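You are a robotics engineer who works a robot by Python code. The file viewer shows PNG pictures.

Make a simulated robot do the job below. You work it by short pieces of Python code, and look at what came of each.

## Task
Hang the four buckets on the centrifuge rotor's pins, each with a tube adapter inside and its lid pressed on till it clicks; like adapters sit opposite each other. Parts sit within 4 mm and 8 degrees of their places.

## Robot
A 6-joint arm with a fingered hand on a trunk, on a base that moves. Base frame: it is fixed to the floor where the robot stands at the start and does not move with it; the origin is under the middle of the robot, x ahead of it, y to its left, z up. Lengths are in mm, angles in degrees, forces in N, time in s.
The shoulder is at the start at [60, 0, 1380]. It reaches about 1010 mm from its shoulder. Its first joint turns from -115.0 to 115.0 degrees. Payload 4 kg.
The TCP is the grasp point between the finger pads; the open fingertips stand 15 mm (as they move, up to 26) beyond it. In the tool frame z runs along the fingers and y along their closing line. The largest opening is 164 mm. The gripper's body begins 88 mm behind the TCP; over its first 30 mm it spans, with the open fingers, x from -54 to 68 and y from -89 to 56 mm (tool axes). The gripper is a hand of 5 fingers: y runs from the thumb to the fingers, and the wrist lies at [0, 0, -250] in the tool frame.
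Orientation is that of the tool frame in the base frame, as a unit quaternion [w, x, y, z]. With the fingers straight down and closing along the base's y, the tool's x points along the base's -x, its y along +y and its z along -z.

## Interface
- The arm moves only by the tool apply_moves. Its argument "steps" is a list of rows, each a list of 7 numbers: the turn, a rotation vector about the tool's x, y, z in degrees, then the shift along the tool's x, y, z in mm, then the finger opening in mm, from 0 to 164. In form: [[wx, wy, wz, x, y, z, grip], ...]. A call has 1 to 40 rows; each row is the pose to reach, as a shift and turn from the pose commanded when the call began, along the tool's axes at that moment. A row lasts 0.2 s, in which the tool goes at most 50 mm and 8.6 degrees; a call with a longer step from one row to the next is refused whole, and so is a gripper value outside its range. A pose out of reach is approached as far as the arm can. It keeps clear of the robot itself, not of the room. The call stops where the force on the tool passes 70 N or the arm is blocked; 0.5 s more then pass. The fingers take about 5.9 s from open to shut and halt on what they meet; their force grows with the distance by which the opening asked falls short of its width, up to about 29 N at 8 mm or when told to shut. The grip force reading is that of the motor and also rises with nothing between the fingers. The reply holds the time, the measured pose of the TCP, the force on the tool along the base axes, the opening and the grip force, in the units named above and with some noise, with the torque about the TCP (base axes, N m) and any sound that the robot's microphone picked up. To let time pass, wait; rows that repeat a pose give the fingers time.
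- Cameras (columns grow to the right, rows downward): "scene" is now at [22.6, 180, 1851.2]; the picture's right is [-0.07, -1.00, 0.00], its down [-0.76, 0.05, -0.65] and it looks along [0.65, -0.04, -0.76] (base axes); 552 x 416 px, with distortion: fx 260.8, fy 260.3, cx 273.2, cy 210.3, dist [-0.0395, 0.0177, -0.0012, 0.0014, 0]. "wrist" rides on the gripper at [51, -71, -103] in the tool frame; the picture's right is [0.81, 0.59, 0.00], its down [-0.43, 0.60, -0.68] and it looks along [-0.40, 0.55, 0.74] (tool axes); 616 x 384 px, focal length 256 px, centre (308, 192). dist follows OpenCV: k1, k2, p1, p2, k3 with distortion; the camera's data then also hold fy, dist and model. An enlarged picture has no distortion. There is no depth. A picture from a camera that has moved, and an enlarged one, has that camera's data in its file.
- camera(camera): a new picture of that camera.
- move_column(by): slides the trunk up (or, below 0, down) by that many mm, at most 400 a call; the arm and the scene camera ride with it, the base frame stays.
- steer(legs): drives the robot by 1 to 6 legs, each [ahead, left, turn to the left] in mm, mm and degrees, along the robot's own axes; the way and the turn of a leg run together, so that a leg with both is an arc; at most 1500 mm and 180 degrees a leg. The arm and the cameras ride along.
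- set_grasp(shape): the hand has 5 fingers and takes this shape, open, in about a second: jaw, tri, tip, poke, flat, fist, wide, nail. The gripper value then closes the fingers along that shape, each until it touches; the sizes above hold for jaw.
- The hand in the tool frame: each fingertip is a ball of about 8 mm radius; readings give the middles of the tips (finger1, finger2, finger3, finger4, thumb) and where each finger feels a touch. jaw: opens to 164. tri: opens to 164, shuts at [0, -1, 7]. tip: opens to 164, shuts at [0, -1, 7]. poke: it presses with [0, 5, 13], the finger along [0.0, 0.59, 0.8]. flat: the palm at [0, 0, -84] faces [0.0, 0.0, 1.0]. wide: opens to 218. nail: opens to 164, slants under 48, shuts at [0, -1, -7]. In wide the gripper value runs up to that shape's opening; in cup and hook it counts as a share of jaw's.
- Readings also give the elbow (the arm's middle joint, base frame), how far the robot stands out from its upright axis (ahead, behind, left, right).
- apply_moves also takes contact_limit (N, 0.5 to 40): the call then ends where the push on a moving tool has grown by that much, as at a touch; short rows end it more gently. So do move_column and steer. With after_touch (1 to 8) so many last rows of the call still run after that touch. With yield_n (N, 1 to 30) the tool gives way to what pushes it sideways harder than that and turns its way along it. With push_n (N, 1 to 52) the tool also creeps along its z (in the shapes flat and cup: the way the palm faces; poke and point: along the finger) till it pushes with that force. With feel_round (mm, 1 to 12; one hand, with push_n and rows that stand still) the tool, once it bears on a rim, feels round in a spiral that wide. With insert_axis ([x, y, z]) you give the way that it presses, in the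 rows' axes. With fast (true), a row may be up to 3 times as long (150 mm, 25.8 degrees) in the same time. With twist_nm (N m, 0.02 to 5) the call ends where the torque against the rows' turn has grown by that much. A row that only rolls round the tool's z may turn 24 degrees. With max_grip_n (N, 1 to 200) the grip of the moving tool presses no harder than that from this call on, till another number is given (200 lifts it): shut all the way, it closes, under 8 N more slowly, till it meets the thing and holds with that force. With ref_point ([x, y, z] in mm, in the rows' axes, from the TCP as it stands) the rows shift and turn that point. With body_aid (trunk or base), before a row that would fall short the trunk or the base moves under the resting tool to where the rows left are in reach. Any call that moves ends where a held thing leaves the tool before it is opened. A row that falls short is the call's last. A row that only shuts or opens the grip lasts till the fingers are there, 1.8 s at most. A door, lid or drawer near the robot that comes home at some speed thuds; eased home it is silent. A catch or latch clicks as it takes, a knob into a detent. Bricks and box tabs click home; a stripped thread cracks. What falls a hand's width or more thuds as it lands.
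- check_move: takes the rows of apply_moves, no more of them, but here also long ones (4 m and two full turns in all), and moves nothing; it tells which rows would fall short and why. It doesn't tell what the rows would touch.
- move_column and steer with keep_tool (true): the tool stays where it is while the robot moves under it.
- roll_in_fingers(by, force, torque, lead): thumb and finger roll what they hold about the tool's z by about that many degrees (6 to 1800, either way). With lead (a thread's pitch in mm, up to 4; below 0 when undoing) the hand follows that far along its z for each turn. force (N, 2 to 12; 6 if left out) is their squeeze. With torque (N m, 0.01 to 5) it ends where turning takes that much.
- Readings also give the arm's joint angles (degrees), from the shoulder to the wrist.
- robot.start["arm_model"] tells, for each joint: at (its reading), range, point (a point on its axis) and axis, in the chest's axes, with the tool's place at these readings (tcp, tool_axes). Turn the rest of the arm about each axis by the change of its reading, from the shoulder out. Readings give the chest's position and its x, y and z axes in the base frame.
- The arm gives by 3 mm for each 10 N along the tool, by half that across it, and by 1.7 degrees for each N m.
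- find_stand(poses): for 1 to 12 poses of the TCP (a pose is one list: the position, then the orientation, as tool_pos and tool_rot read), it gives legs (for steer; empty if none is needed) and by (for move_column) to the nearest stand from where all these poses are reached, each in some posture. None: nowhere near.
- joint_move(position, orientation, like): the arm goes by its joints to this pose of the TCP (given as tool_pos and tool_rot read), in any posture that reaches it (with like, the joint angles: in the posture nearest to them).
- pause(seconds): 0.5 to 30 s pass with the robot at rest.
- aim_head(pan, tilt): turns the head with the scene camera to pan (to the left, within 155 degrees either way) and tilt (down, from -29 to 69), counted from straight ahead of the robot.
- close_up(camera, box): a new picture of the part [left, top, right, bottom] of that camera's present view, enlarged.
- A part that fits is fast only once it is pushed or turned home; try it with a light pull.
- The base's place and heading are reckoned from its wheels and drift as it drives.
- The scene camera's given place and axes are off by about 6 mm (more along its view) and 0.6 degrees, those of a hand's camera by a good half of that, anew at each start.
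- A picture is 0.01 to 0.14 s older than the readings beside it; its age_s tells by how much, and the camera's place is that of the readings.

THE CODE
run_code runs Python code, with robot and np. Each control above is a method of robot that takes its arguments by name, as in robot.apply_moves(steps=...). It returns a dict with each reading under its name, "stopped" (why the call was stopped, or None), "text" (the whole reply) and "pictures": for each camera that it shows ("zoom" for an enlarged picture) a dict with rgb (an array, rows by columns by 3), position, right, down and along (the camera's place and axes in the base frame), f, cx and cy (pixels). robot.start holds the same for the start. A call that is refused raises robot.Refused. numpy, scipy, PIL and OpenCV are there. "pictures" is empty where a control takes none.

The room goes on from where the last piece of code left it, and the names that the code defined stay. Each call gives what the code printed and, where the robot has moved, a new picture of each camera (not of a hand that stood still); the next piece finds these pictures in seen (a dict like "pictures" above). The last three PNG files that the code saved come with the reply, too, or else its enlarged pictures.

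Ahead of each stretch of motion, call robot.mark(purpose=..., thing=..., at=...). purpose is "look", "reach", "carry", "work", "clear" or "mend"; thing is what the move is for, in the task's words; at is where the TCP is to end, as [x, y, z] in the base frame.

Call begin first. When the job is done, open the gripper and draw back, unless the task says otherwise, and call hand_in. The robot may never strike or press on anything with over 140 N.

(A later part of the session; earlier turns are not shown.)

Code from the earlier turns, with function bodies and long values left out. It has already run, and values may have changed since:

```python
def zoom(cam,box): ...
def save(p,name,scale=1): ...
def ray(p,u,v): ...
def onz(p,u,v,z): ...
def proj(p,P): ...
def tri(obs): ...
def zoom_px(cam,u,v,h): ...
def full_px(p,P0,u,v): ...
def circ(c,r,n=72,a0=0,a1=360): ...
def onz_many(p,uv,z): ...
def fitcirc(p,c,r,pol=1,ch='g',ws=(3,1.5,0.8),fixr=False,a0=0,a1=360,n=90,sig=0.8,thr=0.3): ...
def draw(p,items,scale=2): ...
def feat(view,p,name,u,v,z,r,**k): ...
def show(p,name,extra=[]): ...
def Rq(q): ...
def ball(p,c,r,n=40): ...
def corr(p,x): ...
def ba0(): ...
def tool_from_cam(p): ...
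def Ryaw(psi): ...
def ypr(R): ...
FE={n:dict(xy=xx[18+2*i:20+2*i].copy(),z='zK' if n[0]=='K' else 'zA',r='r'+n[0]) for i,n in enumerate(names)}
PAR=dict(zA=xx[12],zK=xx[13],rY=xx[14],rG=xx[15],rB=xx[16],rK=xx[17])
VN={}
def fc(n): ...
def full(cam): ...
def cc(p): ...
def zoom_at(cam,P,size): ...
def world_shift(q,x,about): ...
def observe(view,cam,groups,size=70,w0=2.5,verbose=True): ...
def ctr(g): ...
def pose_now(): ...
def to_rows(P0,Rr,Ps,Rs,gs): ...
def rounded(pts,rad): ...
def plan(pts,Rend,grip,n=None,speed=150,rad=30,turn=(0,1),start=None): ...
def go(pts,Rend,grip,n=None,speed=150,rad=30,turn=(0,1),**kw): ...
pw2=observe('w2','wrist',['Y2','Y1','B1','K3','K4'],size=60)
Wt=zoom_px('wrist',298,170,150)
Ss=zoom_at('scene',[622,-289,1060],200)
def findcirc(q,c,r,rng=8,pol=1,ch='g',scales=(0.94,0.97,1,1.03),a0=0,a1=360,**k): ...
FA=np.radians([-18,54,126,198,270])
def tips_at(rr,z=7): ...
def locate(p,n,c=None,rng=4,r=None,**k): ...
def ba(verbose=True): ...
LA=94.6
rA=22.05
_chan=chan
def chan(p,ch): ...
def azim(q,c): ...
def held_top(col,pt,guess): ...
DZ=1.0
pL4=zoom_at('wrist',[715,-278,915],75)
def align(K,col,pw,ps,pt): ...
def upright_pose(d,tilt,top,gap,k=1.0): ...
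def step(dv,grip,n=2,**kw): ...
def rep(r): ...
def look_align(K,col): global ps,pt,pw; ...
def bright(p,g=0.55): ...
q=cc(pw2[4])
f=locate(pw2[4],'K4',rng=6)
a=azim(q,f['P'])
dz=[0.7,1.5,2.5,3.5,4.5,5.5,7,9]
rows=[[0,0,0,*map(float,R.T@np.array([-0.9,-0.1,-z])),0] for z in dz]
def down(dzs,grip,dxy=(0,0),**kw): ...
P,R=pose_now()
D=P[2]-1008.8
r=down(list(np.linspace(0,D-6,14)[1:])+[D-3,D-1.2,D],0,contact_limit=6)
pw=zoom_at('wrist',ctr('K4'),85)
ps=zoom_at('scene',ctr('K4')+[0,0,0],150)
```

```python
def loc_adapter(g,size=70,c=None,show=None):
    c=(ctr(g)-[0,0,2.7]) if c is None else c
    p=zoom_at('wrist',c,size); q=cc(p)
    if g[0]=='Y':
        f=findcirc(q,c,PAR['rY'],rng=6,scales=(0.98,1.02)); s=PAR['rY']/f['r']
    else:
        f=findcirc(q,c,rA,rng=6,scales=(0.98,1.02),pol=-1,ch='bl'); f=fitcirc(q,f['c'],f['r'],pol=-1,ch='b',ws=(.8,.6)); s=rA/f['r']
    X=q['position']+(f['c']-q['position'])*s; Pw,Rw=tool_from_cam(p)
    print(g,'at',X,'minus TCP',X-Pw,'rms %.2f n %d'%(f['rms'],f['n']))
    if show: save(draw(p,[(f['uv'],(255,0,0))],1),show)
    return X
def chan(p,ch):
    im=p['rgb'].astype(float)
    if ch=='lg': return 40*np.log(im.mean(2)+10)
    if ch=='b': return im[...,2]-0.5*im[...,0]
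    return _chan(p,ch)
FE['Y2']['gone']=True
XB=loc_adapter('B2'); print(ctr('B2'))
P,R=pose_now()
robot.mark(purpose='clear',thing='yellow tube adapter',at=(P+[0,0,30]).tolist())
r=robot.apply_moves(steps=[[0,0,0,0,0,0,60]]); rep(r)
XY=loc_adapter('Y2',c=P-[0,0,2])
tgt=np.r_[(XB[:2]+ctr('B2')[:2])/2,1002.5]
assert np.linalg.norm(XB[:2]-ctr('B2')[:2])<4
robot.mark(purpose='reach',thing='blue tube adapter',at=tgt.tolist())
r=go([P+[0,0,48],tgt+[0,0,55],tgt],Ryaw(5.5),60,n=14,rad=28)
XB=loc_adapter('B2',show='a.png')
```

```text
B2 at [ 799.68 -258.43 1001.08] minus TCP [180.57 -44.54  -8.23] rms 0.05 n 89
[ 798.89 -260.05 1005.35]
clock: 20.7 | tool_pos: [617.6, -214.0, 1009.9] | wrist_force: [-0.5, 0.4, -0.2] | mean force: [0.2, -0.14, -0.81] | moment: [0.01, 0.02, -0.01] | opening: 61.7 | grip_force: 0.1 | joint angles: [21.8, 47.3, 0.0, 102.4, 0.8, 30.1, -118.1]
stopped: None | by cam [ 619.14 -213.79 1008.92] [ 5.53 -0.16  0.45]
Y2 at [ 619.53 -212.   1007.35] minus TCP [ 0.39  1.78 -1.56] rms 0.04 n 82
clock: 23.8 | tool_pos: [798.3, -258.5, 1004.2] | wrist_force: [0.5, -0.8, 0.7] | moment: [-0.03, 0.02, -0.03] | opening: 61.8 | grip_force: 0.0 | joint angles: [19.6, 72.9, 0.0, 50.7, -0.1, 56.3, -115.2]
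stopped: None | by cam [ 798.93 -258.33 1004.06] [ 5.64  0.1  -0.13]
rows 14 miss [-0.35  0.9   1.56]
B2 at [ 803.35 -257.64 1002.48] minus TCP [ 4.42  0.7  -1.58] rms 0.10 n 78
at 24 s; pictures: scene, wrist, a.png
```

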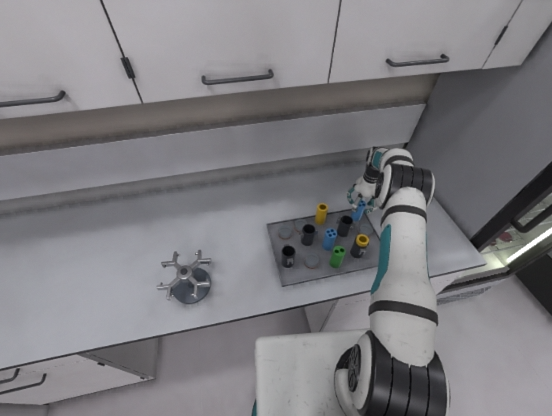

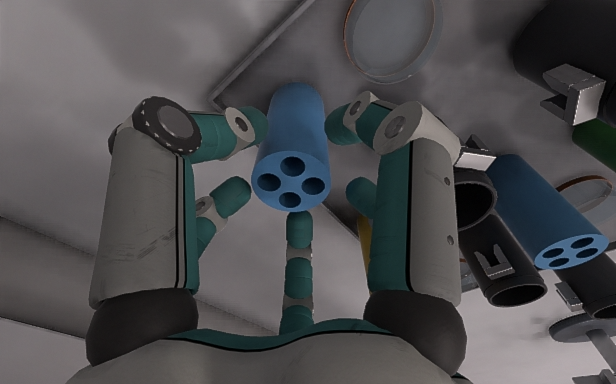

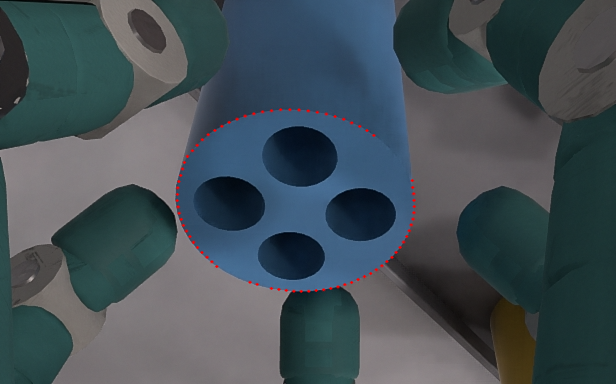

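```python
def held_top(col,pt,guess):
    q=cc(pt)
    if col=='Y':
        f=findcirc(q,guess,PAR['rY'],rng=4,scales=(1,)); s=PAR['rY']/f['r']
    else:
        f=findcirc(q,guess,rA,rng=4,scales=(0.98,1.02),pol=-1,ch='bl'); f=fitcirc(q,f['c'],f['r'],pol=-1,ch='b',ws=(.8,.6)); s=rA/f['r']
    return q['position']+(f['c']-q['position'])*s,f
def align(K,col,pw,ps,pt):
    Pw,Rw=tool_from_cam(pw); ch='or' if col=='Y' else 'bl'
    top,ft=held_top(col,pt,Pw+[0,0,1.5]); cK=ctr(K); obs=[];ims=[]; sh={}
    for nm,p in (('w',pw),('s',ps)):
        q=cc(p); a=azim(q,cK)
        if nm=='w':
            q['position']=q['position']+[0,0,DZ]
            g0=findcirc(q,cK-[0,0,7],26.5,rng=5,scales=(1,),a0=a-45,a1=a+75,fixr=True)
            f0=findcirc(q,cK,PAR['rK'],rng=5,scales=(1,),a0=a-60,a1=a+60,fixr=True)
            fr=findcirc(q,f0['c']-[0,0,7],26.5,rng=2,scales=(1,),a0=a-45,a1=a+75,fixr=True); fr['c']=fr['c']+[0,0,7]
            print('  bore',f0['c']-cK,'%.2f'%f0['rms'])
        else:
            fr=findcirc(q,cK,PAR['rK'],rng=1,scales=(1,),a0=a-60,a1=a+60,fixr=True)
        fb=findcirc(q,top-[0,0,LA-DZ],rA,rng=6,scales=(1,),pol=-1,ch=ch,a0=a-72,a1=a+72,fixr=True)
        print(nm,'rim',fr['c']-cK,'%.2f %d'%(fr['rms'],fr['n']),'bottom-rim',fb['c']-fr['c'],'%.2f %d'%(fb['rms'],fb['n']))
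        uv=proj(q,fb['c'])[0]; ims.append(draw(bright(p),[(fr['uv'][::3],(255,0,0)),(fb['uv'][::3],(0,255,0))],1)[:384])
        q=dict(q); sh[nm]=cK-fr['c']; q['position']=q['position']+sh[nm]; obs.append((q,*uv))
        if nm=='w': tilt=fb['c']-[0,0,DZ]-top
    B,e=tri(obs); print('bottom-rim by both',B-cK,'%.2f'%e[0],'| bottom-top',tilt,'| top in tool',Rw.T@(top-Pw),'%.2f %d'%(ft['rms'],ft['n']))
    save(np.hstack(ims),'a.png'); return B-cK,tilt,top
def centre_close(X,off,g_open,force):
    P,R=pose_now(); dv=R.T@(X-P)-np.array(off)
    rows=[[0,0,0,*map(float,dv*0.7),g_open+2],[0,0,0,*map(float,dv),g_open],[0,0,0,*map(float,dv),0]]
    r=robot.apply_moves(steps=rows,max_grip_n=force); rep(r); return r
pL4b=zoom_at('wrist',[717,-280,915],80)
robot.mark(purpose='reach',thing='blue tube adapter',at=XB.tolist())
r=centre_close(XB,[-0.4,0.9,-1.0],54,15)
XB=loc_adapter('B2',c=XB)
assert 38<r['opening']<45 and r['grip_force']>10
P,R=pose_now()
tgt=np.r_[ctr('K3')[:2]+[2.1,0.8],1094.5]
robot.mark(purpose='carry',thing='blue tube adapter',at=[float(tgt[0]),float(tgt[1]),1009.])
r=go([P+[0,0,112],tgt+[0,0,19],tgt],Ryaw(5.5),0,n=13,rad=[35,19])
d,tilt,top=look_align('K3','B')
```

```text
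clock: 25.9 | tool_pos: [803.6, -258.2, 998.8] | wrist_force: [-0.5, 0.3, 0.3] | moment: [0.01, -0.01, -0.04] | opening: 40.9 | grip_force: 14.7 | touch: [[19.3, -6.7, 6.5], [11.3, 18.6, 6.2], [-12.8, 17.4, 6.4], [-21.2, -6.7, 6.3], [-1.0, -23.0, 6.4]] | joint angles: [19.5, 74.1, 0.0, 48.8, -0.1, 57.0, -115.1]
stopped: None | by cam [ 803.61 -260.44 1000.92] [ 5.65  0.1  -0.08]
B2 at [ 804.69 -259.38 1002.88] minus TCP [1.07 1.06 1.96] rms 0.07 n 77
clock: 29.0 | tool_pos: [723.7, -179.1, 1093.8] | wrist_force: [-1.0, -0.5, -1.5] | moment: [-0.04, 0.0, 0.02] | opening: 40.9 | grip_force: 14.3 | touch: [[19.6, -6.4, 6.6], [11.9, 18.2, 6.4], [-12.5, 17.6, 6.3], [-20.7, -7.2, 6.4], [-1.4, -21.9, 6.0]] | joint angles: [15.0, 47.7, 0.0, 84.6, -0.2, 47.6, -110.6]
stopped: None | by cam [ 724.11 -180.26 1093.61] [ 5.61  0.02 -0.13]
rows 13 miss [-0.57  1.24 -0.89]
  bore [2.43 1.97 0.  ] 0.12
w rim [2.83 2.43 0.  ] 0.03 69 bottom-rim [-0.88  0.79  5.42] 0.04 90
s rim [-0.11 -0.01  0.  ] 0.14 90 bottom-rim [-0.73  0.42  5.42] 0.06 90
bottom-rim by both [-1.02  0.61  5.85] 0.03 | bottom-top [ -0.61   0.17 -94.6 ] | top in tool [-1.13  0.91 -2.07] 0.06 73
at 29 s; pictures: scene, wrist, a.png
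```

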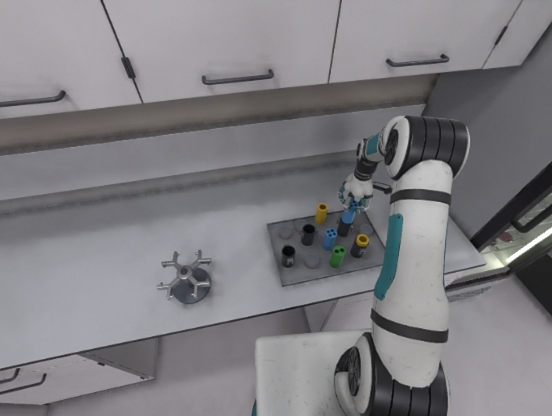

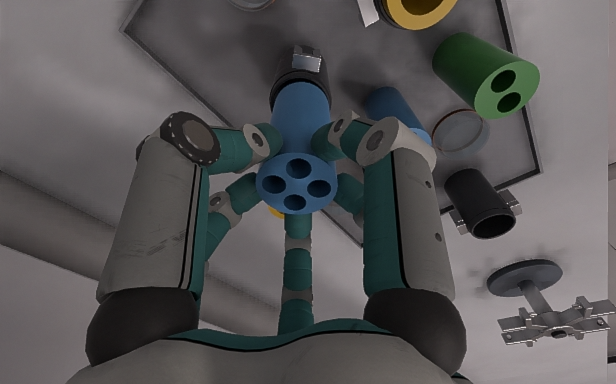

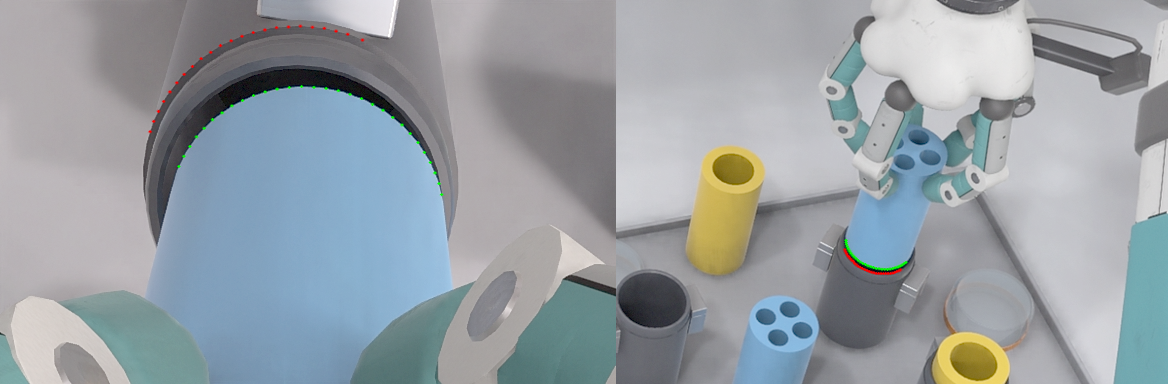

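```python
WR5=zoom_px('wrist',545,310,100); pL3=zoom_at('wrist',[590,-25,915],80); pK1=zoom_at('wrist',ctr('K1')-[0,0,20],90)
def insert(d,K):
    g=d[2]
    r=down([max(g-4,0.5),g-2,g-1,g,g+1,g+2,g+4,g+7],0,dxy=-0.8*d[:2],contact_limit=4)
    if r['stopped'] or r['wrist_force'][2]>1.5: print('NOT IN'); return False
    P,R=pose_now(); D=P[2]-1008.3
    r=down(list(np.linspace(0,D-6,14)[1:])+[D-3,D-1.2,D],0,dxy=(tilt[0]*.7,tilt[1]*.7*0),contact_limit=6)
    pw=zoom_at('wrist',ctr(K),85); ps=zoom_at('scene',ctr(K),150)
    save(np.hstack([bright(pw)['rgb'],bright(ps)['rgb'][:384]]),'a.png'); return r['stopped'] is None
tilt=tilt*0
ok=insert(d,'K3')
```

```text
clock: 30.9 | tool_pos: [724.8, -179.3, 1081.0] | wrist_force: [0.7, 0.4, -1.0] | moment: [0.01, -0.01, -0.01] | opening: 41.2 | grip_force: 15.1 | touch: [[20.3, -7.1, 6.4], [13.1, 19.0, 6.9], [-13.1, 17.8, 5.9], [-20.8, -6.5, 6.4], [-0.6, -21.8, 6.1]] | joint angles: [15.0, 49.1, 0.0, 84.2, -0.2, 46.5, -110.4]
stopped: None | by cam [ 724.93 -179.78 1080.41] [ 5.64 -0.01 -0.15]
moved [  0.82   0.48 -13.2 ]
clock: 34.6 | tool_pos: [724.4, -180.8, 1009.8] | wrist_force: [0.1, 0.2, -0.6] | moment: [-0.01, -0.01, -0.02] | opening: 41.2 | grip_force: 15.1 | touch: [[20.0, -5.6, 6.5], [12.1, 18.9, 6.7], [-12.2, 17.8, 6.2], [-21.4, -8.1, 5.8], [-0.9, -22.2, 5.6]] | joint angles: [15.0, 57.1, 0.0, 81.7, -0.2, 41.1, -110.4]
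stopped: None | by cam [ 724.51 -180.6  1007.91] [ 5.59  0.03 -0.2 ]
moved [ -0.42  -0.82 -72.5 ]
at 35 s; pictures: scene, wrist, a.png
```

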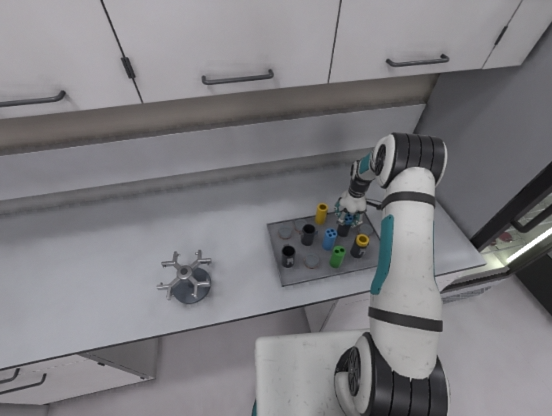

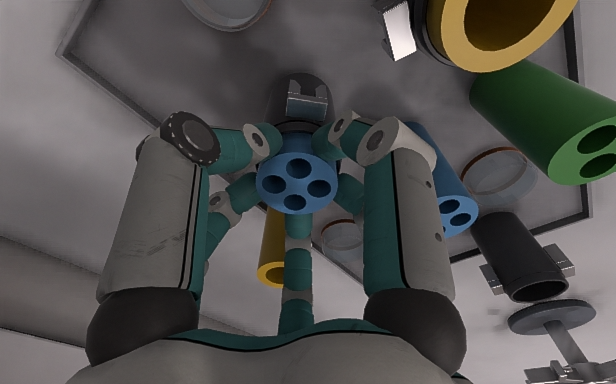

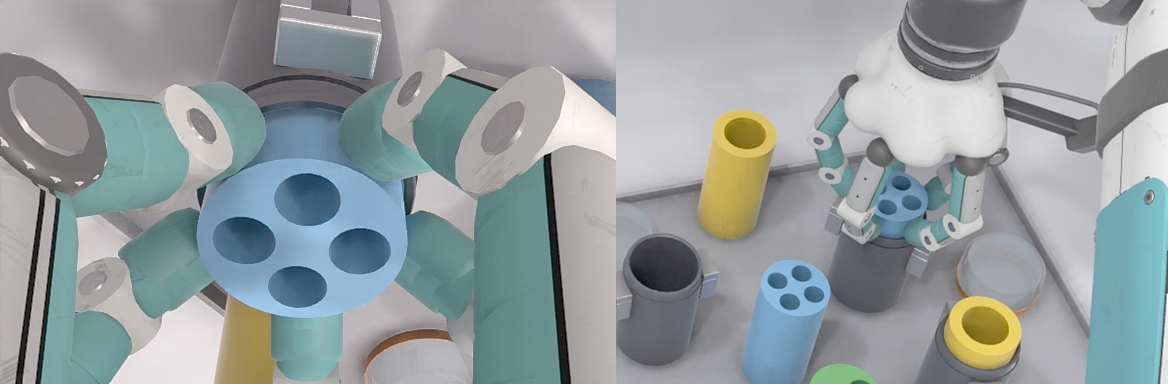

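```python
FE['B2']['gone']=True
def rep_of(w):   # where the arm's own readings put a measured place
    w=np.array(w,float); return w[:2]+[1.0+0.018*(w[0]-620),1.0+0.007*(w[0]-620)]
def release_and_reach(name_old,g,name_new,n=12):
    P,R=pose_now()
    robot.mark(purpose='clear',thing=name_old,at=(P+[0,0,30]).tolist())
    r=robot.apply_moves(steps=[[0,0,0,0,0,0,60]]); rep(r)
    tgt=np.r_[rep_of(ctr(g))-[0.6,1.0],1001.0]
    robot.mark(purpose='reach',thing=name_new,at=tgt.tolist())
    r=go([P+[0,0,48],tgt+[0,0,55],tgt],Ryaw(5.5),60,n=n,rad=26)
    return loc_adapter(g,c=np.r_[rep_of(ctr(g)),1002.5],show='a.png')
X=release_and_reach('blue tube adapter','Y1','yellow tube adapter')
```

```text
Traceback (most recent call last):
  File "code30", line 1, in <module>
    FE['B2']['gone']=True
    ~~^^^^^^
KeyError: 'B2'
at 35 s; pictures: none, as the robot has not moved
```

```python
for n in FE:
    if n.startswith('B2'): FE[n]['gone']=True
def rep_of(w):   # where the arm's own readings put a measured place
    w=np.array(w,float); return w[:2]+[1.0+0.018*(w[0]-620),1.0+0.007*(w[0]-620)]
def release_and_reach(name_old,g,name_new,n=12):
    P,R=pose_now()
    robot.mark(purpose='clear',thing=name_old,at=(P+[0,0,30]).tolist())
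    r=robot.apply_moves(steps=[[0,0,0,0,0,0,60]]); rep(r)
    tgt=np.r_[rep_of(ctr(g))-[0.6,1.0],1001.0]
    robot.mark(purpose='reach',thing=name_new,at=tgt.tolist())
    r=go([P+[0,0,48],tgt+[0,0,55],tgt],Ryaw(5.5),60,n=n,rad=26)
    return loc_adapter(g,c=np.r_[rep_of(ctr(g)),1002.5],show='a.png')
X=release_and_reach('blue tube adapter','Y1','yellow tube adapter')
```

```text
clock: 36.0 | tool_pos: [724.4, -180.7, 1010.1] | wrist_force: [0.2, -0.6, -0.3] | mean force: [0.04, -0.13, -0.15] | moment: [-0.01, -0.01, 0.02] | opening: 60.7 | grip_force: 0.1 | joint angles: [15.0, 57.1, 0.0, 81.7, -0.2, 41.1, -110.5]
stopped: None | by cam [ 724.52 -180.46 1008.24] [ 5.59  0.03 -0.18]
clock: 39.6 | tool_pos: [793.7, -95.3, 1002.3] | wrist_force: [-0.3, -0.4, -0.6] | moment: [-0.02, -0.01, -0.01] | opening: 61.0 | grip_force: 0.0 | joint angles: [6.5, 65.2, 0.0, 66.2, 0.3, 48.4, -101.8]
stopped: None | by cam [ 795.46  -95.15 1003.38] [ 5.15 -0.17  0.19]
rows 12 miss [ 0.56 -0.9   2.38]
Y1 at [ 795.86  -91.84 1002.6 ] minus TCP [ 0.4   3.31 -0.79] rms 0.04 n 88
at 40 s; pictures: scene, wrist, a.png
```

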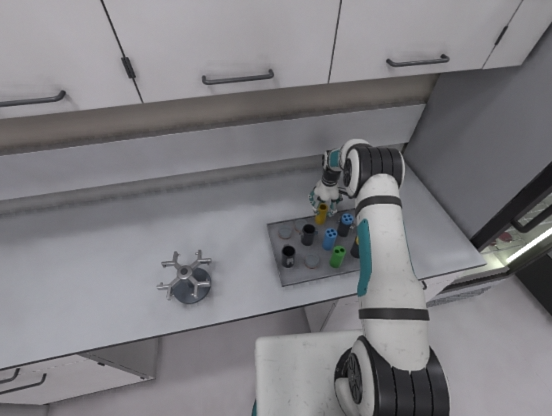

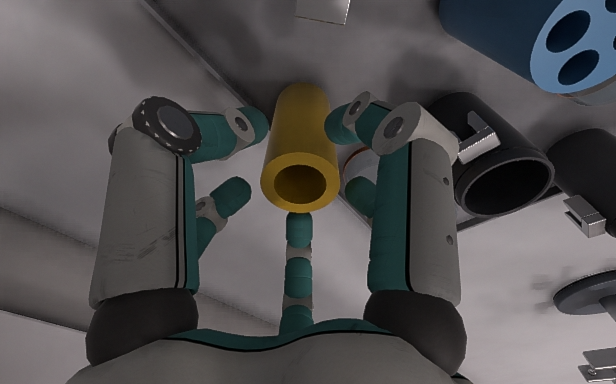

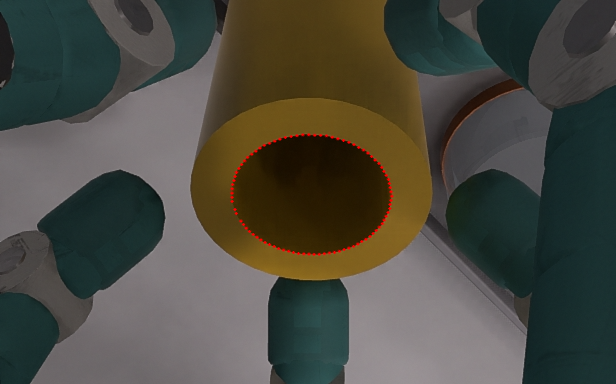

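```python
def pick_and_bring(X,g,K,col,name,n=13,extra=(0,0)):
    robot.mark(purpose='reach',thing=name,at=X.tolist())
    r=centre_close(X,[-0.6,0.9,-0.8],54,15)
    X=loc_adapter(g,c=X)
    assert 38<r['opening']<45 and r['grip_force']>10
    P,R=pose_now()
    tgt=np.r_[rep_of(ctr(K))+extra-(X-P)[:2],1094.0]
    robot.mark(purpose='carry',thing=name,at=[float(tgt[0]),float(tgt[1]),1009.])
    r=go([P+[0,0,LIFT],tgt+[0,0,LIFT-93],tgt],Ryaw(5.5),0,n=n,rad=[RAD1,19])
    return look_align(K,col)
LIFT=112;RAD1=35
d,tilt,top=pick_and_bring(X,'Y1','K2','Y','yellow tube adapter',extra=(0,1.5))
```

```text
clock: 41.5 | tool_pos: [793.8, -92.3, 1000.8] | wrist_force: [-0.1, 0.1, -0.8] | moment: [0.0, 0.02, -0.02] | opening: 40.2 | grip_force: 15.5 | touch: [[21.0, -6.3, 5.8], [13.0, 17.8, 5.5], [-13.3, 17.8, 6.4], [-21.6, -6.9, 6.1], [0.2, -21.7, 5.9]] | joint angles: [6.3, 65.4, 0.0, 66.0, 0.3, 48.3, -101.6]
stopped: None | by cam [ 796.04  -92.79 1000.12] [ 5.21 -0.21  0.19]
Y1 at [ 796.99  -92.68 1002.33] minus TCP [0.94 0.1  2.21] rms 0.06 n 79
clock: 44.5 | tool_pos: [690.4, -18.0, 1095.4] | wrist_force: [0.5, -0.2, -1.4] | moment: [0.01, 0.0, 0.0] | opening: 41.0 | grip_force: 15.3 | touch: [[21.3, -5.7, 6.2], [13.4, 17.5, 6.5], [-12.5, 16.5, 6.1], [-22.3, -7.1, 6.6], [-0.3, -21.3, 6.2]] | joint angles: [0.0, 40.9, 0.0, 97.2, 0.3, 42.1, -95.8]
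stopped: None | by cam [ 690.46  -19.02 1094.69] [5.65 0.24 0.21]
rows 13 miss [-1.19  1.01  0.69]
  bore [1.25 4.89 0.  ] 0.13
w rim [1.99 5.2  0.  ] 0.25 55 bottom-rim [-2.1  -0.63  6.28] 0.04 90
s rim [ 0.14 -0.41  0.  ] 0.11 85 bottom-rim [-1.3  -1.15  6.28] 0.08 90
bottom-rim by both [-2.27 -0.96  7.43] 0.15 | bottom-top [ -1.33   0.07 -94.6 ] | top in tool [-1.13  0.49 -1.85] 0.07 79
at 45 s; pictures: scene, wrist, a.png
```

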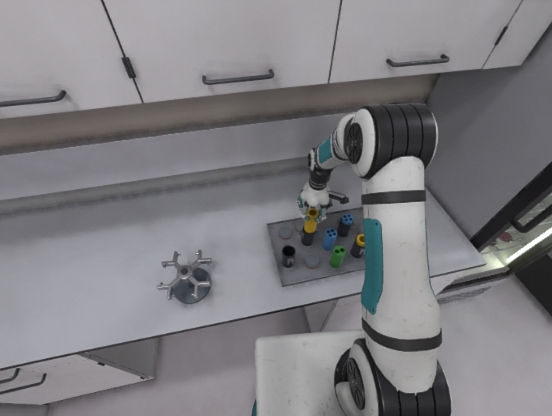

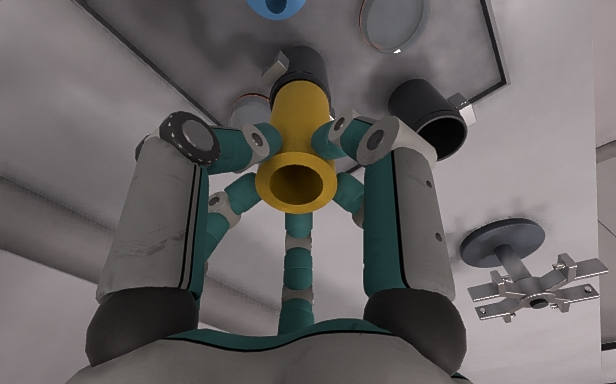

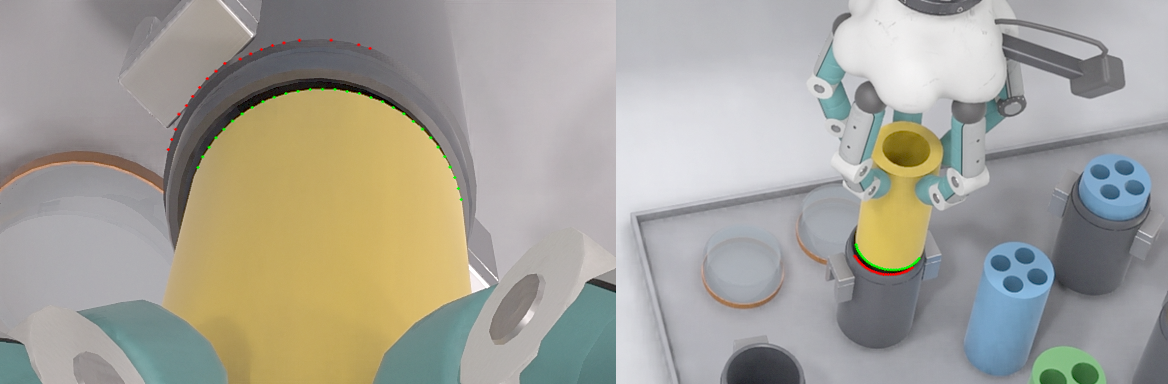

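```python
WR6=zoom_px('wrist',535,275,115); pL3b=zoom_at('wrist',[590,-25,915],80); pK2=pw; sL=zoom_at('scene',[750,30,915],150)
d=np.array([-1.5,-0.8,6.7])
P,R=upright_pose(d,tilt,top,3,k=0.8)
r=go([P],R,0,n=2)
d,tilt,top=look_align('K2','Y')
```

```text
clock: 45.2 | tool_pos: [689.8, -18.4, 1091.6] | wrist_force: [-0.8, -0.1, -1.4] | moment: [0.0, 0.01, 0.0] | opening: 41.0 | grip_force: 15.0 | touch: [[21.1, -6.4, 5.9], [12.4, 17.2, 6.3], [-12.3, 17.1, 6.2], [-22.8, -7.2, 5.9], [0.4, -21.8, 6.0]] | joint angles: [-0.2, 40.9, 0.0, 97.9, 0.1, 40.6, -95.5]
stopped: None | by cam [ 690.04  -17.81 1089.85] [ 5.64 -0.47 -0.01]
rows 2 miss [-0.87  0.35 -1.13]
  bore [1.06 4.68 0.  ] 0.11
w rim [1.69 5.01 0.  ] 0.22 63 bottom-rim [-1.15  0.44  1.85] 0.03 90
s rim [-0.36 -0.26  0.  ] 0.15 84 bottom-rim [ 0.12 -0.26  1.85] 0.07 90
bottom-rim by both [-1.37 -0.02  3.55] 0.28 | bottom-top [ -0.03  -0.02 -94.6 ] | top in tool [-0.89  0.27 -2.25] 0.04 77
at 45 s; pictures: scene, wrist, a.png
```

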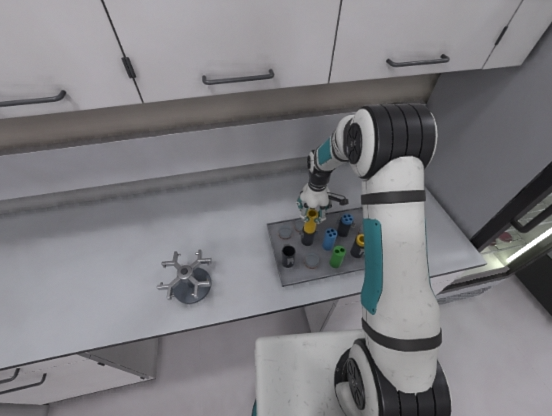

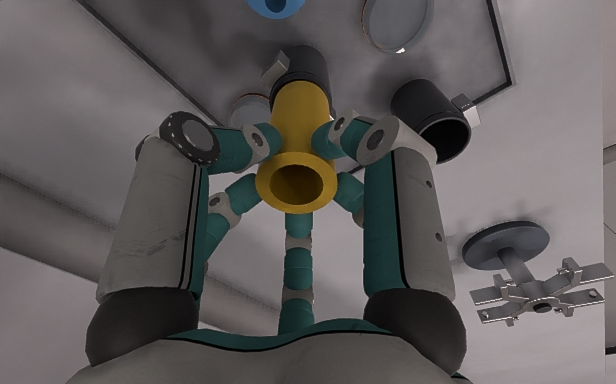

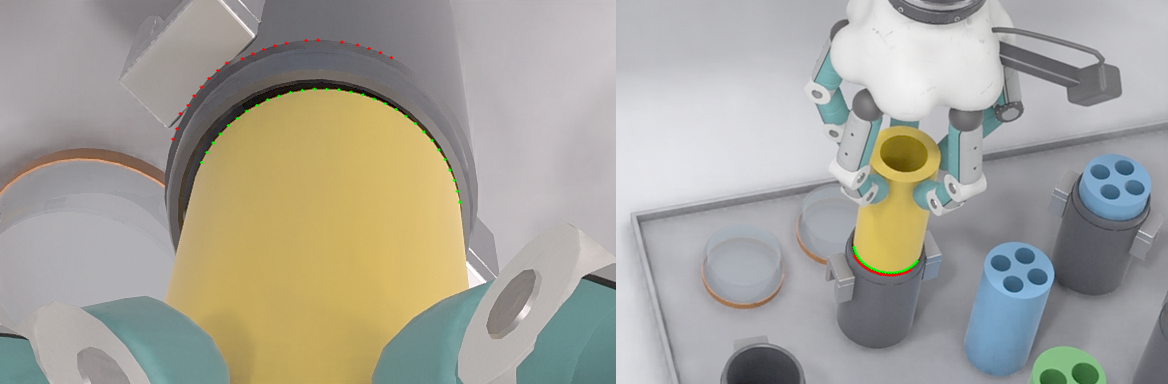

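```python
ok=insert(np.array([-0.8,0.1,3.0]),'K2')
```

```text
clock: 47.2 | tool_pos: [692.5, -17.7, 1081.2] | wrist_force: [-0.8, 0.3, -0.7] | moment: [0.01, 0.07, 0.02] | opening: 40.8 | grip_force: 15.0 | touch: [[20.4, -6.1, 5.7], [12.9, 17.0, 6.4], [-13.2, 17.0, 6.5], [-22.3, -6.3, 6.5], [0.6, -21.3, 6.3]] | joint angles: [-0.2, 42.2, 0.0, 97.4, 0.1, 39.9, -95.5]
stopped: None | by cam [ 692.57  -18.17 1081.97] [ 5.6  -0.45  0.09]
moved [ 2.53 -0.35 -7.88]
clock: 50.9 | tool_pos: [691.9, -17.7, 1008.0] | wrist_force: [-1.3, 0.7, 4.6] | moment: [0.06, 0.07, 0.02] | opening: 41.2 | grip_force: 14.4 | touch: [[21.1, -6.1, 6.3], [13.8, 17.8, 8.5], [-13.1, 16.8, 6.5], [-22.6, -6.6, 6.2], [0.0, -22.8, 5.8]] | joint angles: [-0.1, 50.9, 0.0, 94.7, 0.4, 33.8, -95.9]
stopped: None | by cam [ 693.05  -17.29 1009.15] [ 5.62 -0.4   0.18]
moved [  0.48   0.88 -72.82]
at 51 s; pictures: scene, wrist, a.png
```

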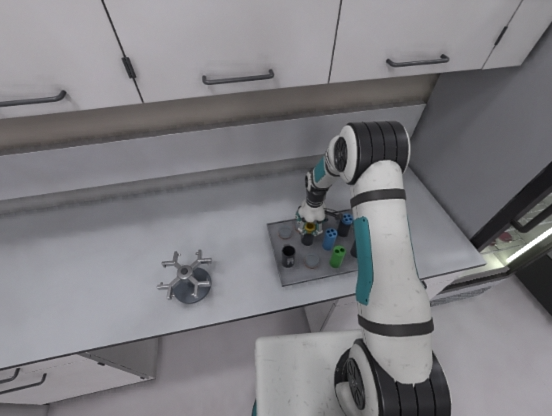

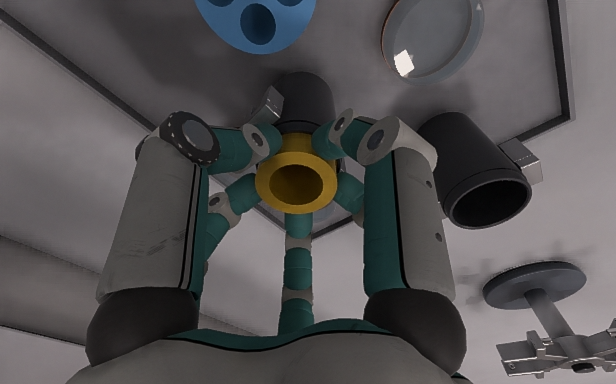

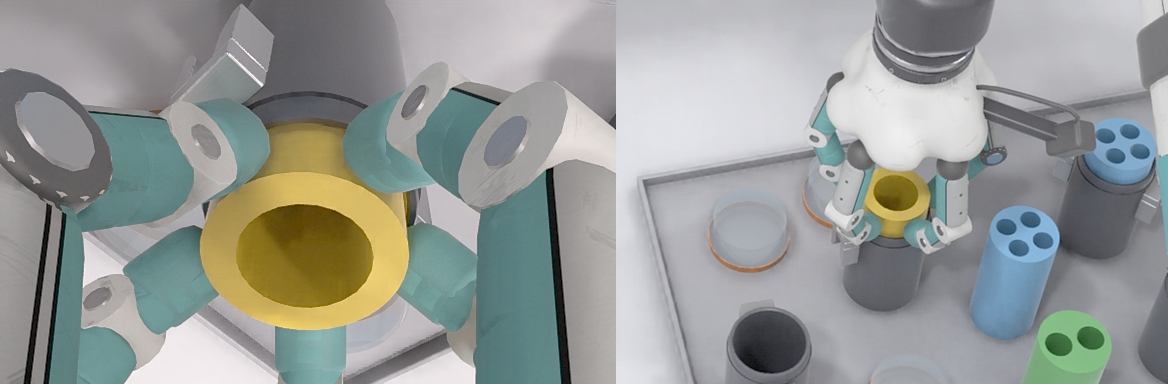

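```python
Pw,Rw=tool_from_cam(Wt); Pw=Pw+VN['w2'][:3]; q=cc(Ss)
def in_finger_plane(i,u,v,off):
    e=Rw@np.array([np.cos(FA[i]),np.sin(FA[i]),0]); n=np.cross(e,[0,0,1]); o,d=ray(q,u/2,v/2)
    if n@(o-Pw)<0: n=-n
    X=o+d*((Pw+off*n-o)@n)/(d@n); return round((X-Pw)@e,1),round(Pw[2]-X[2],1)
for i,pts in [(2,[(474,203,0),(366,301,11),(369,374,9),(408,403,0)]),(0,[(755,376,0),(716,523,11),(655,557,9),(615,539,0)])]:
    print([in_finger_plane(i,*a) for a in pts])
zT=PAR['zA']-LA; print('tray',zT)
# lid size from the close wrist picture
q=cc(pL4); q['position']=q['position']+[-1,-1,1]
c=onz(q,620/2,380/2,zT); a=azim(q,c)
f=findcirc(q,c,29,rng=6,pol=-1,ch='or',a0=a-75,a1=a+75,scales=(0.97,1,1.03)); print('band bottom',f['c'],f['r'],f['rms'],f['n'])
rL=f['r']; it=[(f['uv'],(0,255,0))]
for h,rr,col in [(4,rL,(255,0,0)),(22,rL-.5,(0,255,255)),(25,rL-.5,(255,255,0))]: it.append((proj(q,circ(f['c']+[0,0,h],rr,60)),col))
save(draw(bright(pL4),it),'a.png'); save(bright(pL3b),'b.png',2)
```

```text
[(np.float64(47.5), np.float64(-86.6)), (np.float64(63.9), np.float64(-43.1)), (np.float64(53.9), np.float64(-9.5)), (np.float64(38.8), np.float64(7.7))]
[(np.float64(44.9), np.float64(-84.5)), (np.float64(62.8), np.float64(-41.9)), (np.float64(52.9), np.float64(-9.1)), (np.float64(36.3), np.float64(10.1))]
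tray 910.7541133578198
band bottom [ 714.99 -277.65  910.75] 28.858306267280255 0.053775922620215966 76
at 51 s; pictures: a.png, b.png
```

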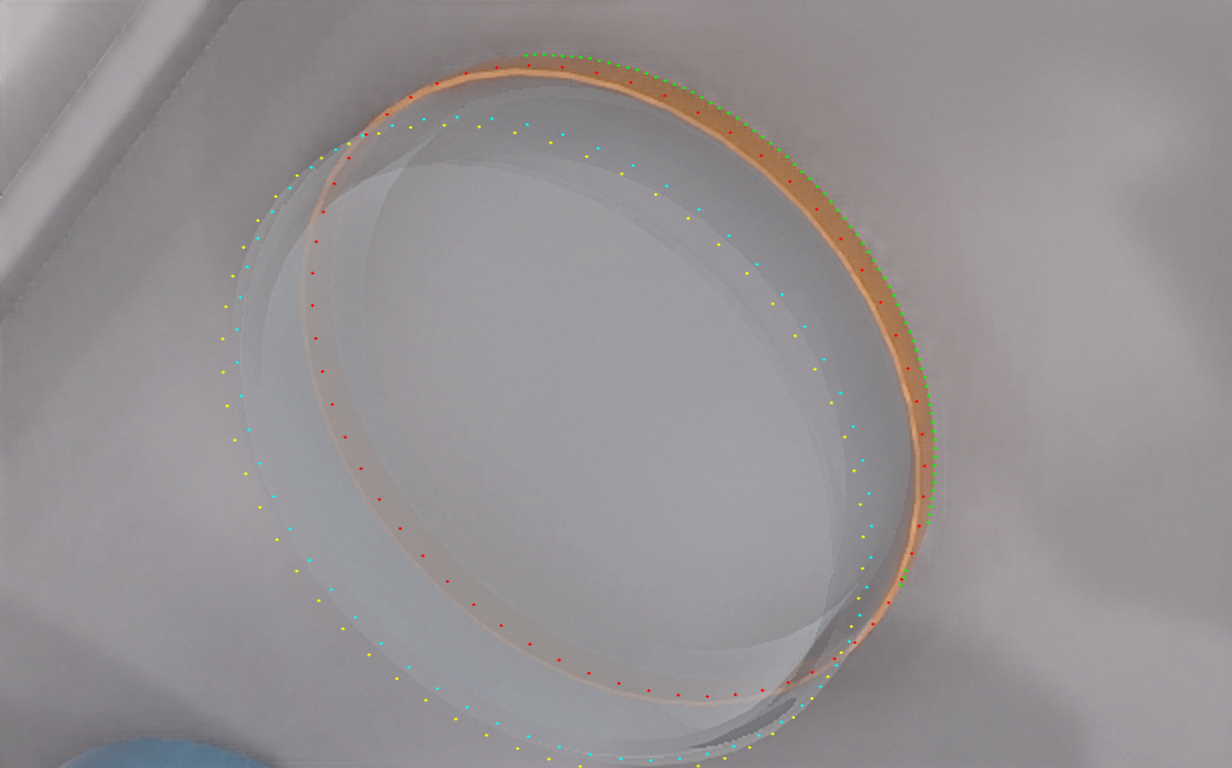

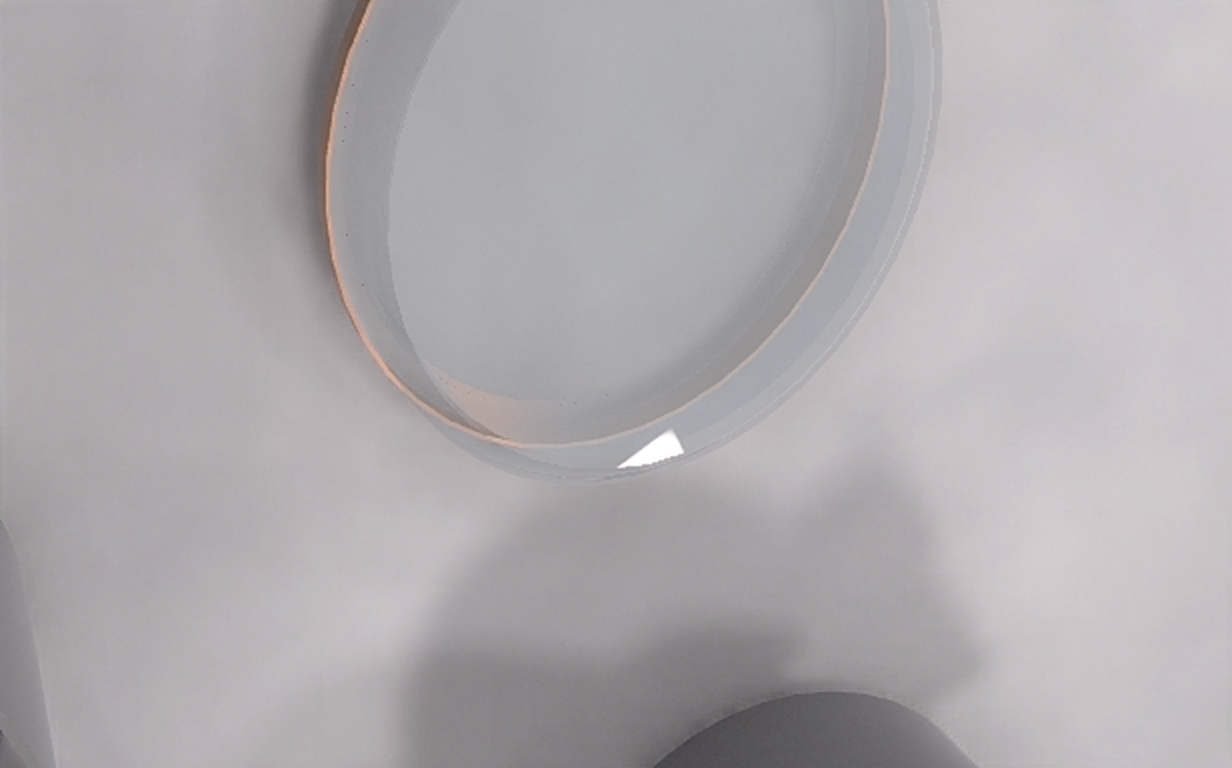

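```python
FE['Y1']['gone']=True
pL3c=zoom_at('wrist',[595,-22,912],80); pK1c=zoom_at('wrist',ctr('K1')-[0,0,15],100)
P,R=pose_now()
robot.mark(purpose='clear',thing='yellow tube adapter',at=(P+[0,0,30]).tolist())
r=robot.apply_moves(steps=[[0,0,0,0,0,-1,0],[0,0,0,0,0,-1,60]]); rep(r)
tgt=np.r_[rep_of(ctr('B1'))+[0,0.8],1001.0]
robot.mark(purpose='reach',thing='blue tube adapter',at=tgt.tolist())
r=go([P+[0,0,48],tgt+[0,0,55],tgt],Ryaw(37),60,n=12,rad=26,turn=(0.1,0.8))
X=loc_adapter('B1',c=np.r_[rep_of(ctr('B1')),1002.5],show='a.png')
```

```text
clock: 52.4 | tool_pos: [691.6, -17.3, 1007.8] | wrist_force: [0.0, -0.2, 0.0] | moment: [0.01, 0.01, -0.02] | opening: 60.9 | grip_force: 0.1 | joint angles: [-0.1, 50.8, 0.0, 95.1, 0.1, 33.5, -95.6]
stopped: None | by cam [ 691.96  -17.77 1007.08] [ 5.64 -0.59  0.01]
clock: 55.2 | tool_pos: [661.2, -101.9, 1001.6] | wrist_force: [0.6, -0.5, -0.5] | moment: [0.03, -0.02, 0.02] | opening: 60.9 | grip_force: 0.1 | joint angles: [8.7, 49.4, 0.0, 99.6, -0.1, 30.8, -135.7]
stopped: None | by cam [ 661.14 -101.78 1001.8 ] [37.03 -0.04 -0.06]
rows 12 miss [ 0.16 -0.91  0.8 ]
B1 at [ 660.81  -98.77 1001.91] minus TCP [-0.33  3.01  0.11] rms 0.04 n 66
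at 55 s; pictures: scene, wrist, a.png
```

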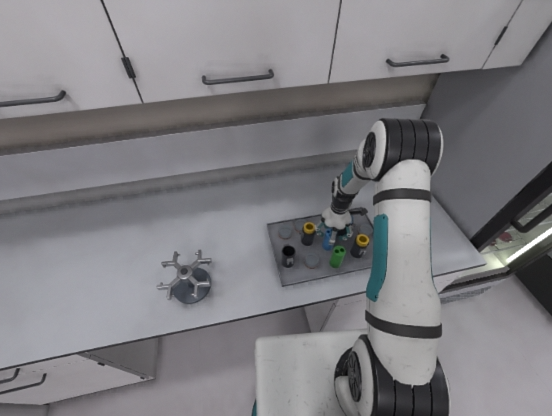

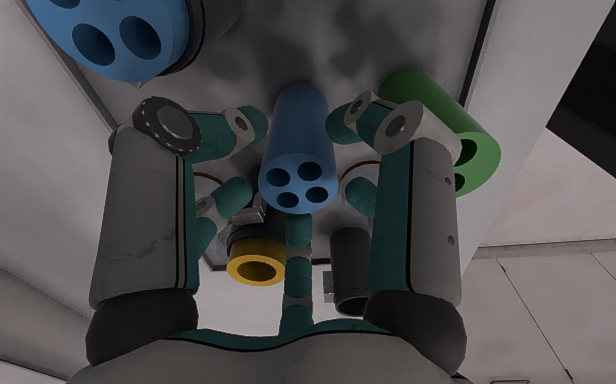

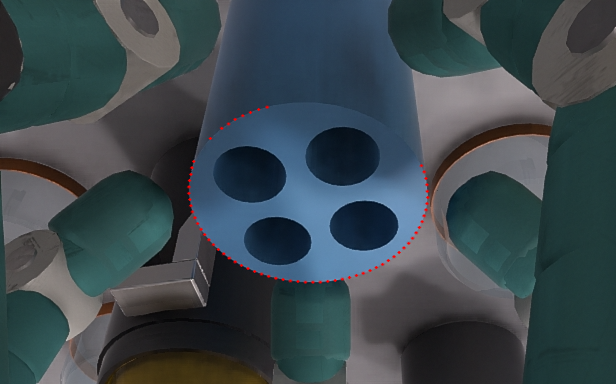

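```python
f=locate(pK1c,'K1',c=ctr('K1')+[1,5,-3],rng=6); print(ctr('K1'))
name='blue tube adapter'
robot.mark(purpose='reach',thing=name,at=X.tolist())
r=centre_close(X,[-0.6,0.7,-0.6],54,15)
X=loc_adapter('B1',c=X)
assert 38<r['opening']<45 and r['grip_force']>10
P,R=pose_now()
tgt=np.r_[ctr('K1')[:2]+[-0.5,5.5]-(X-P)[:2],1094.0]
robot.mark(purpose='carry',thing=name,at=[float(tgt[0]),float(tgt[1]),1009.])
r=go([P+[0,0,116],tgt+[0,0,21],tgt],Ryaw(37),0,n=15,rad=[30,21])
_align=align
def align(K,col,pw,ps,pt,off=(0,4,0)):
    Pw,Rw=tool_from_cam(pw); ch='or' if col=='Y' else 'bl'
    top,ft=held_top(col,pt,Pw+[0,0,1.5]); cK=ctr(K); obs=[];ims=[]; sh={}
    for nm,p in (('w',pw),('s',ps)):
        q=cc(p); a=azim(q,cK)
        if nm=='w':
            q['position']=q['position']+[0,0,DZ]
            f0=findcirc(q,cK+off,PAR['rK'],rng=5,scales=(1,),a0=a-60,a1=a+60,fixr=True)
            fr=findcirc(q,f0['c']-[0,0,7],26.5,rng=2,scales=(1,),a0=a-60,a1=a+60,fixr=True); fr['c']=fr['c']+[0,0,7]
            print('  bore',f0['c']-cK,'%.2f'%f0['rms'],'ring',fr['c']-cK,'%.2f'%fr['rms'])
            if f0['rms']<fr['rms']: fr=f0
        else:
            fr=findcirc(q,cK,PAR['rK'],rng=1,scales=(1,),a0=a-60,a1=a+60,fixr=True)
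        fb=findcirc(q,top-[0,0,LA-DZ],rA,rng=6,scales=(1,),pol=-1,ch=ch,a0=a-72,a1=a+72,fixr=True)
        print(nm,'rim',fr['c']-cK,'%.2f %d'%(fr['rms'],fr['n']),'bottom-rim',fb['c']-fr['c'],'%.2f %d'%(fb['rms'],fb['n']))
        uv=proj(q,fb['c'])[0]; ims.append(draw(bright(p),[(fr['uv'][::3],(255,0,0)),(fb['uv'][::3],(0,255,0))],1)[:384])
        q=dict(q); sh[nm]=cK-fr['c']; q['position']=q['position']+sh[nm]; obs.append((q,*uv))
        if nm=='w': tilt=fb['c']-[0,0,DZ]-top
    B,e=tri(obs); print('bottom-rim by both',B-cK,'%.2f'%e[0],'| bottom-top',tilt,'| top in tool',Rw.T@(top-Pw),'%.2f %d'%(ft['rms'],ft['n']))
    save(np.hstack(ims),'a.png'); return B-cK,tilt,top
d,tilt,top=look_align('K1','B')
```

```text
K1 on plane [600.05  75.31 993.66] by size [599.9   75.92 993.22] rms 0.10 n 89
[597.03  68.57 996.66]
clock: 57.1 | tool_pos: [660.8, -99.1, 1001.7] | wrist_force: [0.2, -0.2, 0.5] | moment: [-0.01, 0.01, 0.0] | opening: 44.6 | grip_force: 15.4 | touch: [[21.7, -7.1, 5.2], [13.6, 17.4, 5.0], [-12.2, 17.2, 5.4], [-21.0, -6.5, 4.5], [-0.8, -23.6, 4.9]] | joint angles: [8.5, 49.3, 0.0, 99.9, -0.1, 30.7, -135.4]
stopped: None | by cam [ 661.08 -100.15 1000.64] [37.   -0.03 -0.1 ]
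B1 at [ 661.56 -100.79 1001.77] minus TCP [ 0.48 -0.64  1.13] rms 0.07 n 66
clock: 60.5 | tool_pos: [594.7, 75.5, 1094.6] | wrist_force: [0.2, 0.9, -0.5] | moment: [-0.01, 0.03, -0.01] | opening: 44.5 | grip_force: 14.6 | touch: [[21.9, -6.8, 4.7], [13.8, 16.9, 5.0], [-11.9, 17.2, 4.7], [-20.7, -8.1, 4.5], [-0.7, -22.6, 4.8]] | joint angles: [-11.7, 31.5, 0.0, 114.7, -0.1, 34.1, -115.2]
stopped: None | by cam [ 596.11   77.85 1094.65] [36.93  0.34 -0.11]
rows 15 miss [0.07 3.13 0.65]
  bore [0.98 7.79 0.  ] 0.14 ring [0.99 8.45 0.  ] 0.03
w rim [0.99 8.45 0.  ] 0.03 81 bottom-rim [-1.64  1.16  5.06] 0.03 90
s rim [-0.38  0.39  0.  ] 0.10 80 bottom-rim [-1.19  0.56  5.06] 0.06 90
bottom-rim by both [-1.7   0.7   5.98] 0.05 | bottom-top [ -0.28   0.87 -94.6 ] | top in tool [-0.11 -0.75 -0.67] 0.18 76
at 61 s; pictures: scene, wrist, a.png
```

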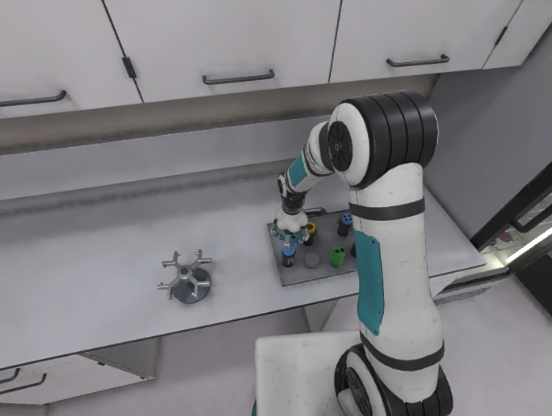

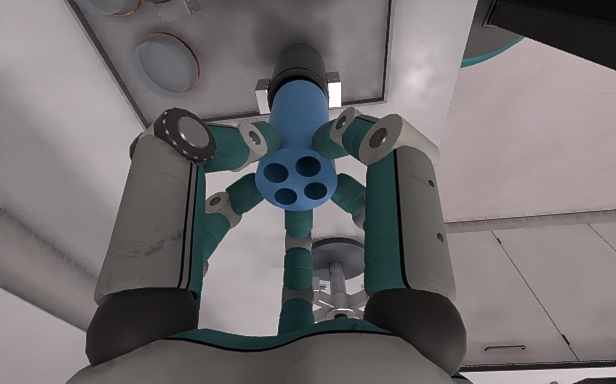

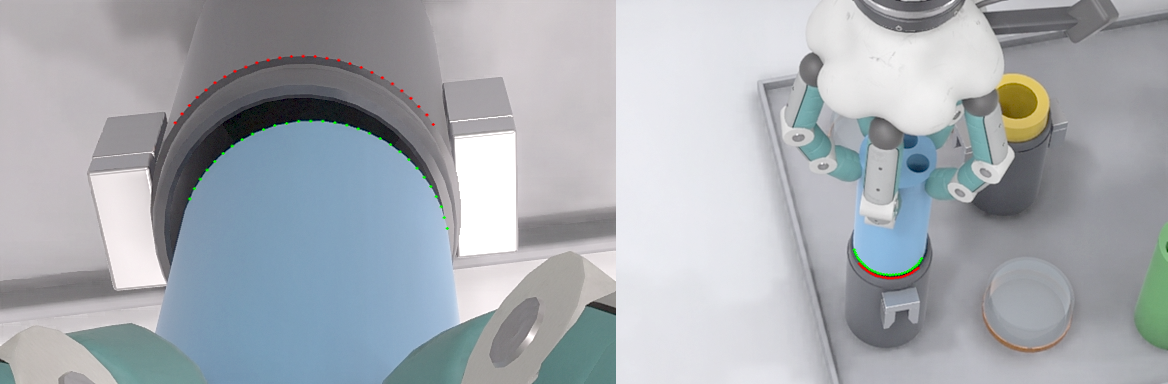

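```python
pK1d=pw; pL1=zoom_at('wrist',[728,70,912],80); WR7=zoom_px('wrist',340,280,95)
ok=insert(np.array([-1.6,0.8,6.0]),'K1')
```

```text
clock: 62.5 | tool_pos: [597.6, 76.1, 1082.5] | wrist_force: [-0.3, -0.2, -1.1] | moment: [0.0, -0.03, -0.01] | opening: 44.5 | grip_force: 15.3 | touch: [[20.9, -7.3, 5.2], [13.5, 16.3, 4.8], [-12.3, 16.4, 4.8], [-21.1, -7.9, 4.6], [-1.3, -23.5, 5.5]] | joint angles: [-11.5, 33.3, 0.0, 114.2, 0.0, 32.8, -115.4]
stopped: None | by cam [ 597.56   75.38 1082.98] [36.91  0.39 -0.09]
moved [  1.44  -2.47 -11.67]
clock: 66.2 | tool_pos: [598.4, 75.3, 1008.3] | wrist_force: [-0.6, 0.3, 2.0] | moment: [0.1, 0.04, 0.02] | opening: 44.5 | grip_force: 14.7 | touch: [[21.5, -7.3, 5.5], [12.5, 17.2, 5.4], [-11.8, 17.2, 7.2], [-21.7, -8.2, 5.1], [-1.0, -22.8, 4.1]] | joint angles: [-11.4, 43.4, 0.0, 111.7, 0.2, 25.2, -115.7]
stopped: None | by cam [ 596.53   75.42 1007.78] [36.94  0.33  0.04]
moved [ -1.03   0.04 -75.2 ]
at 66 s; pictures: scene, wrist, a.png
```

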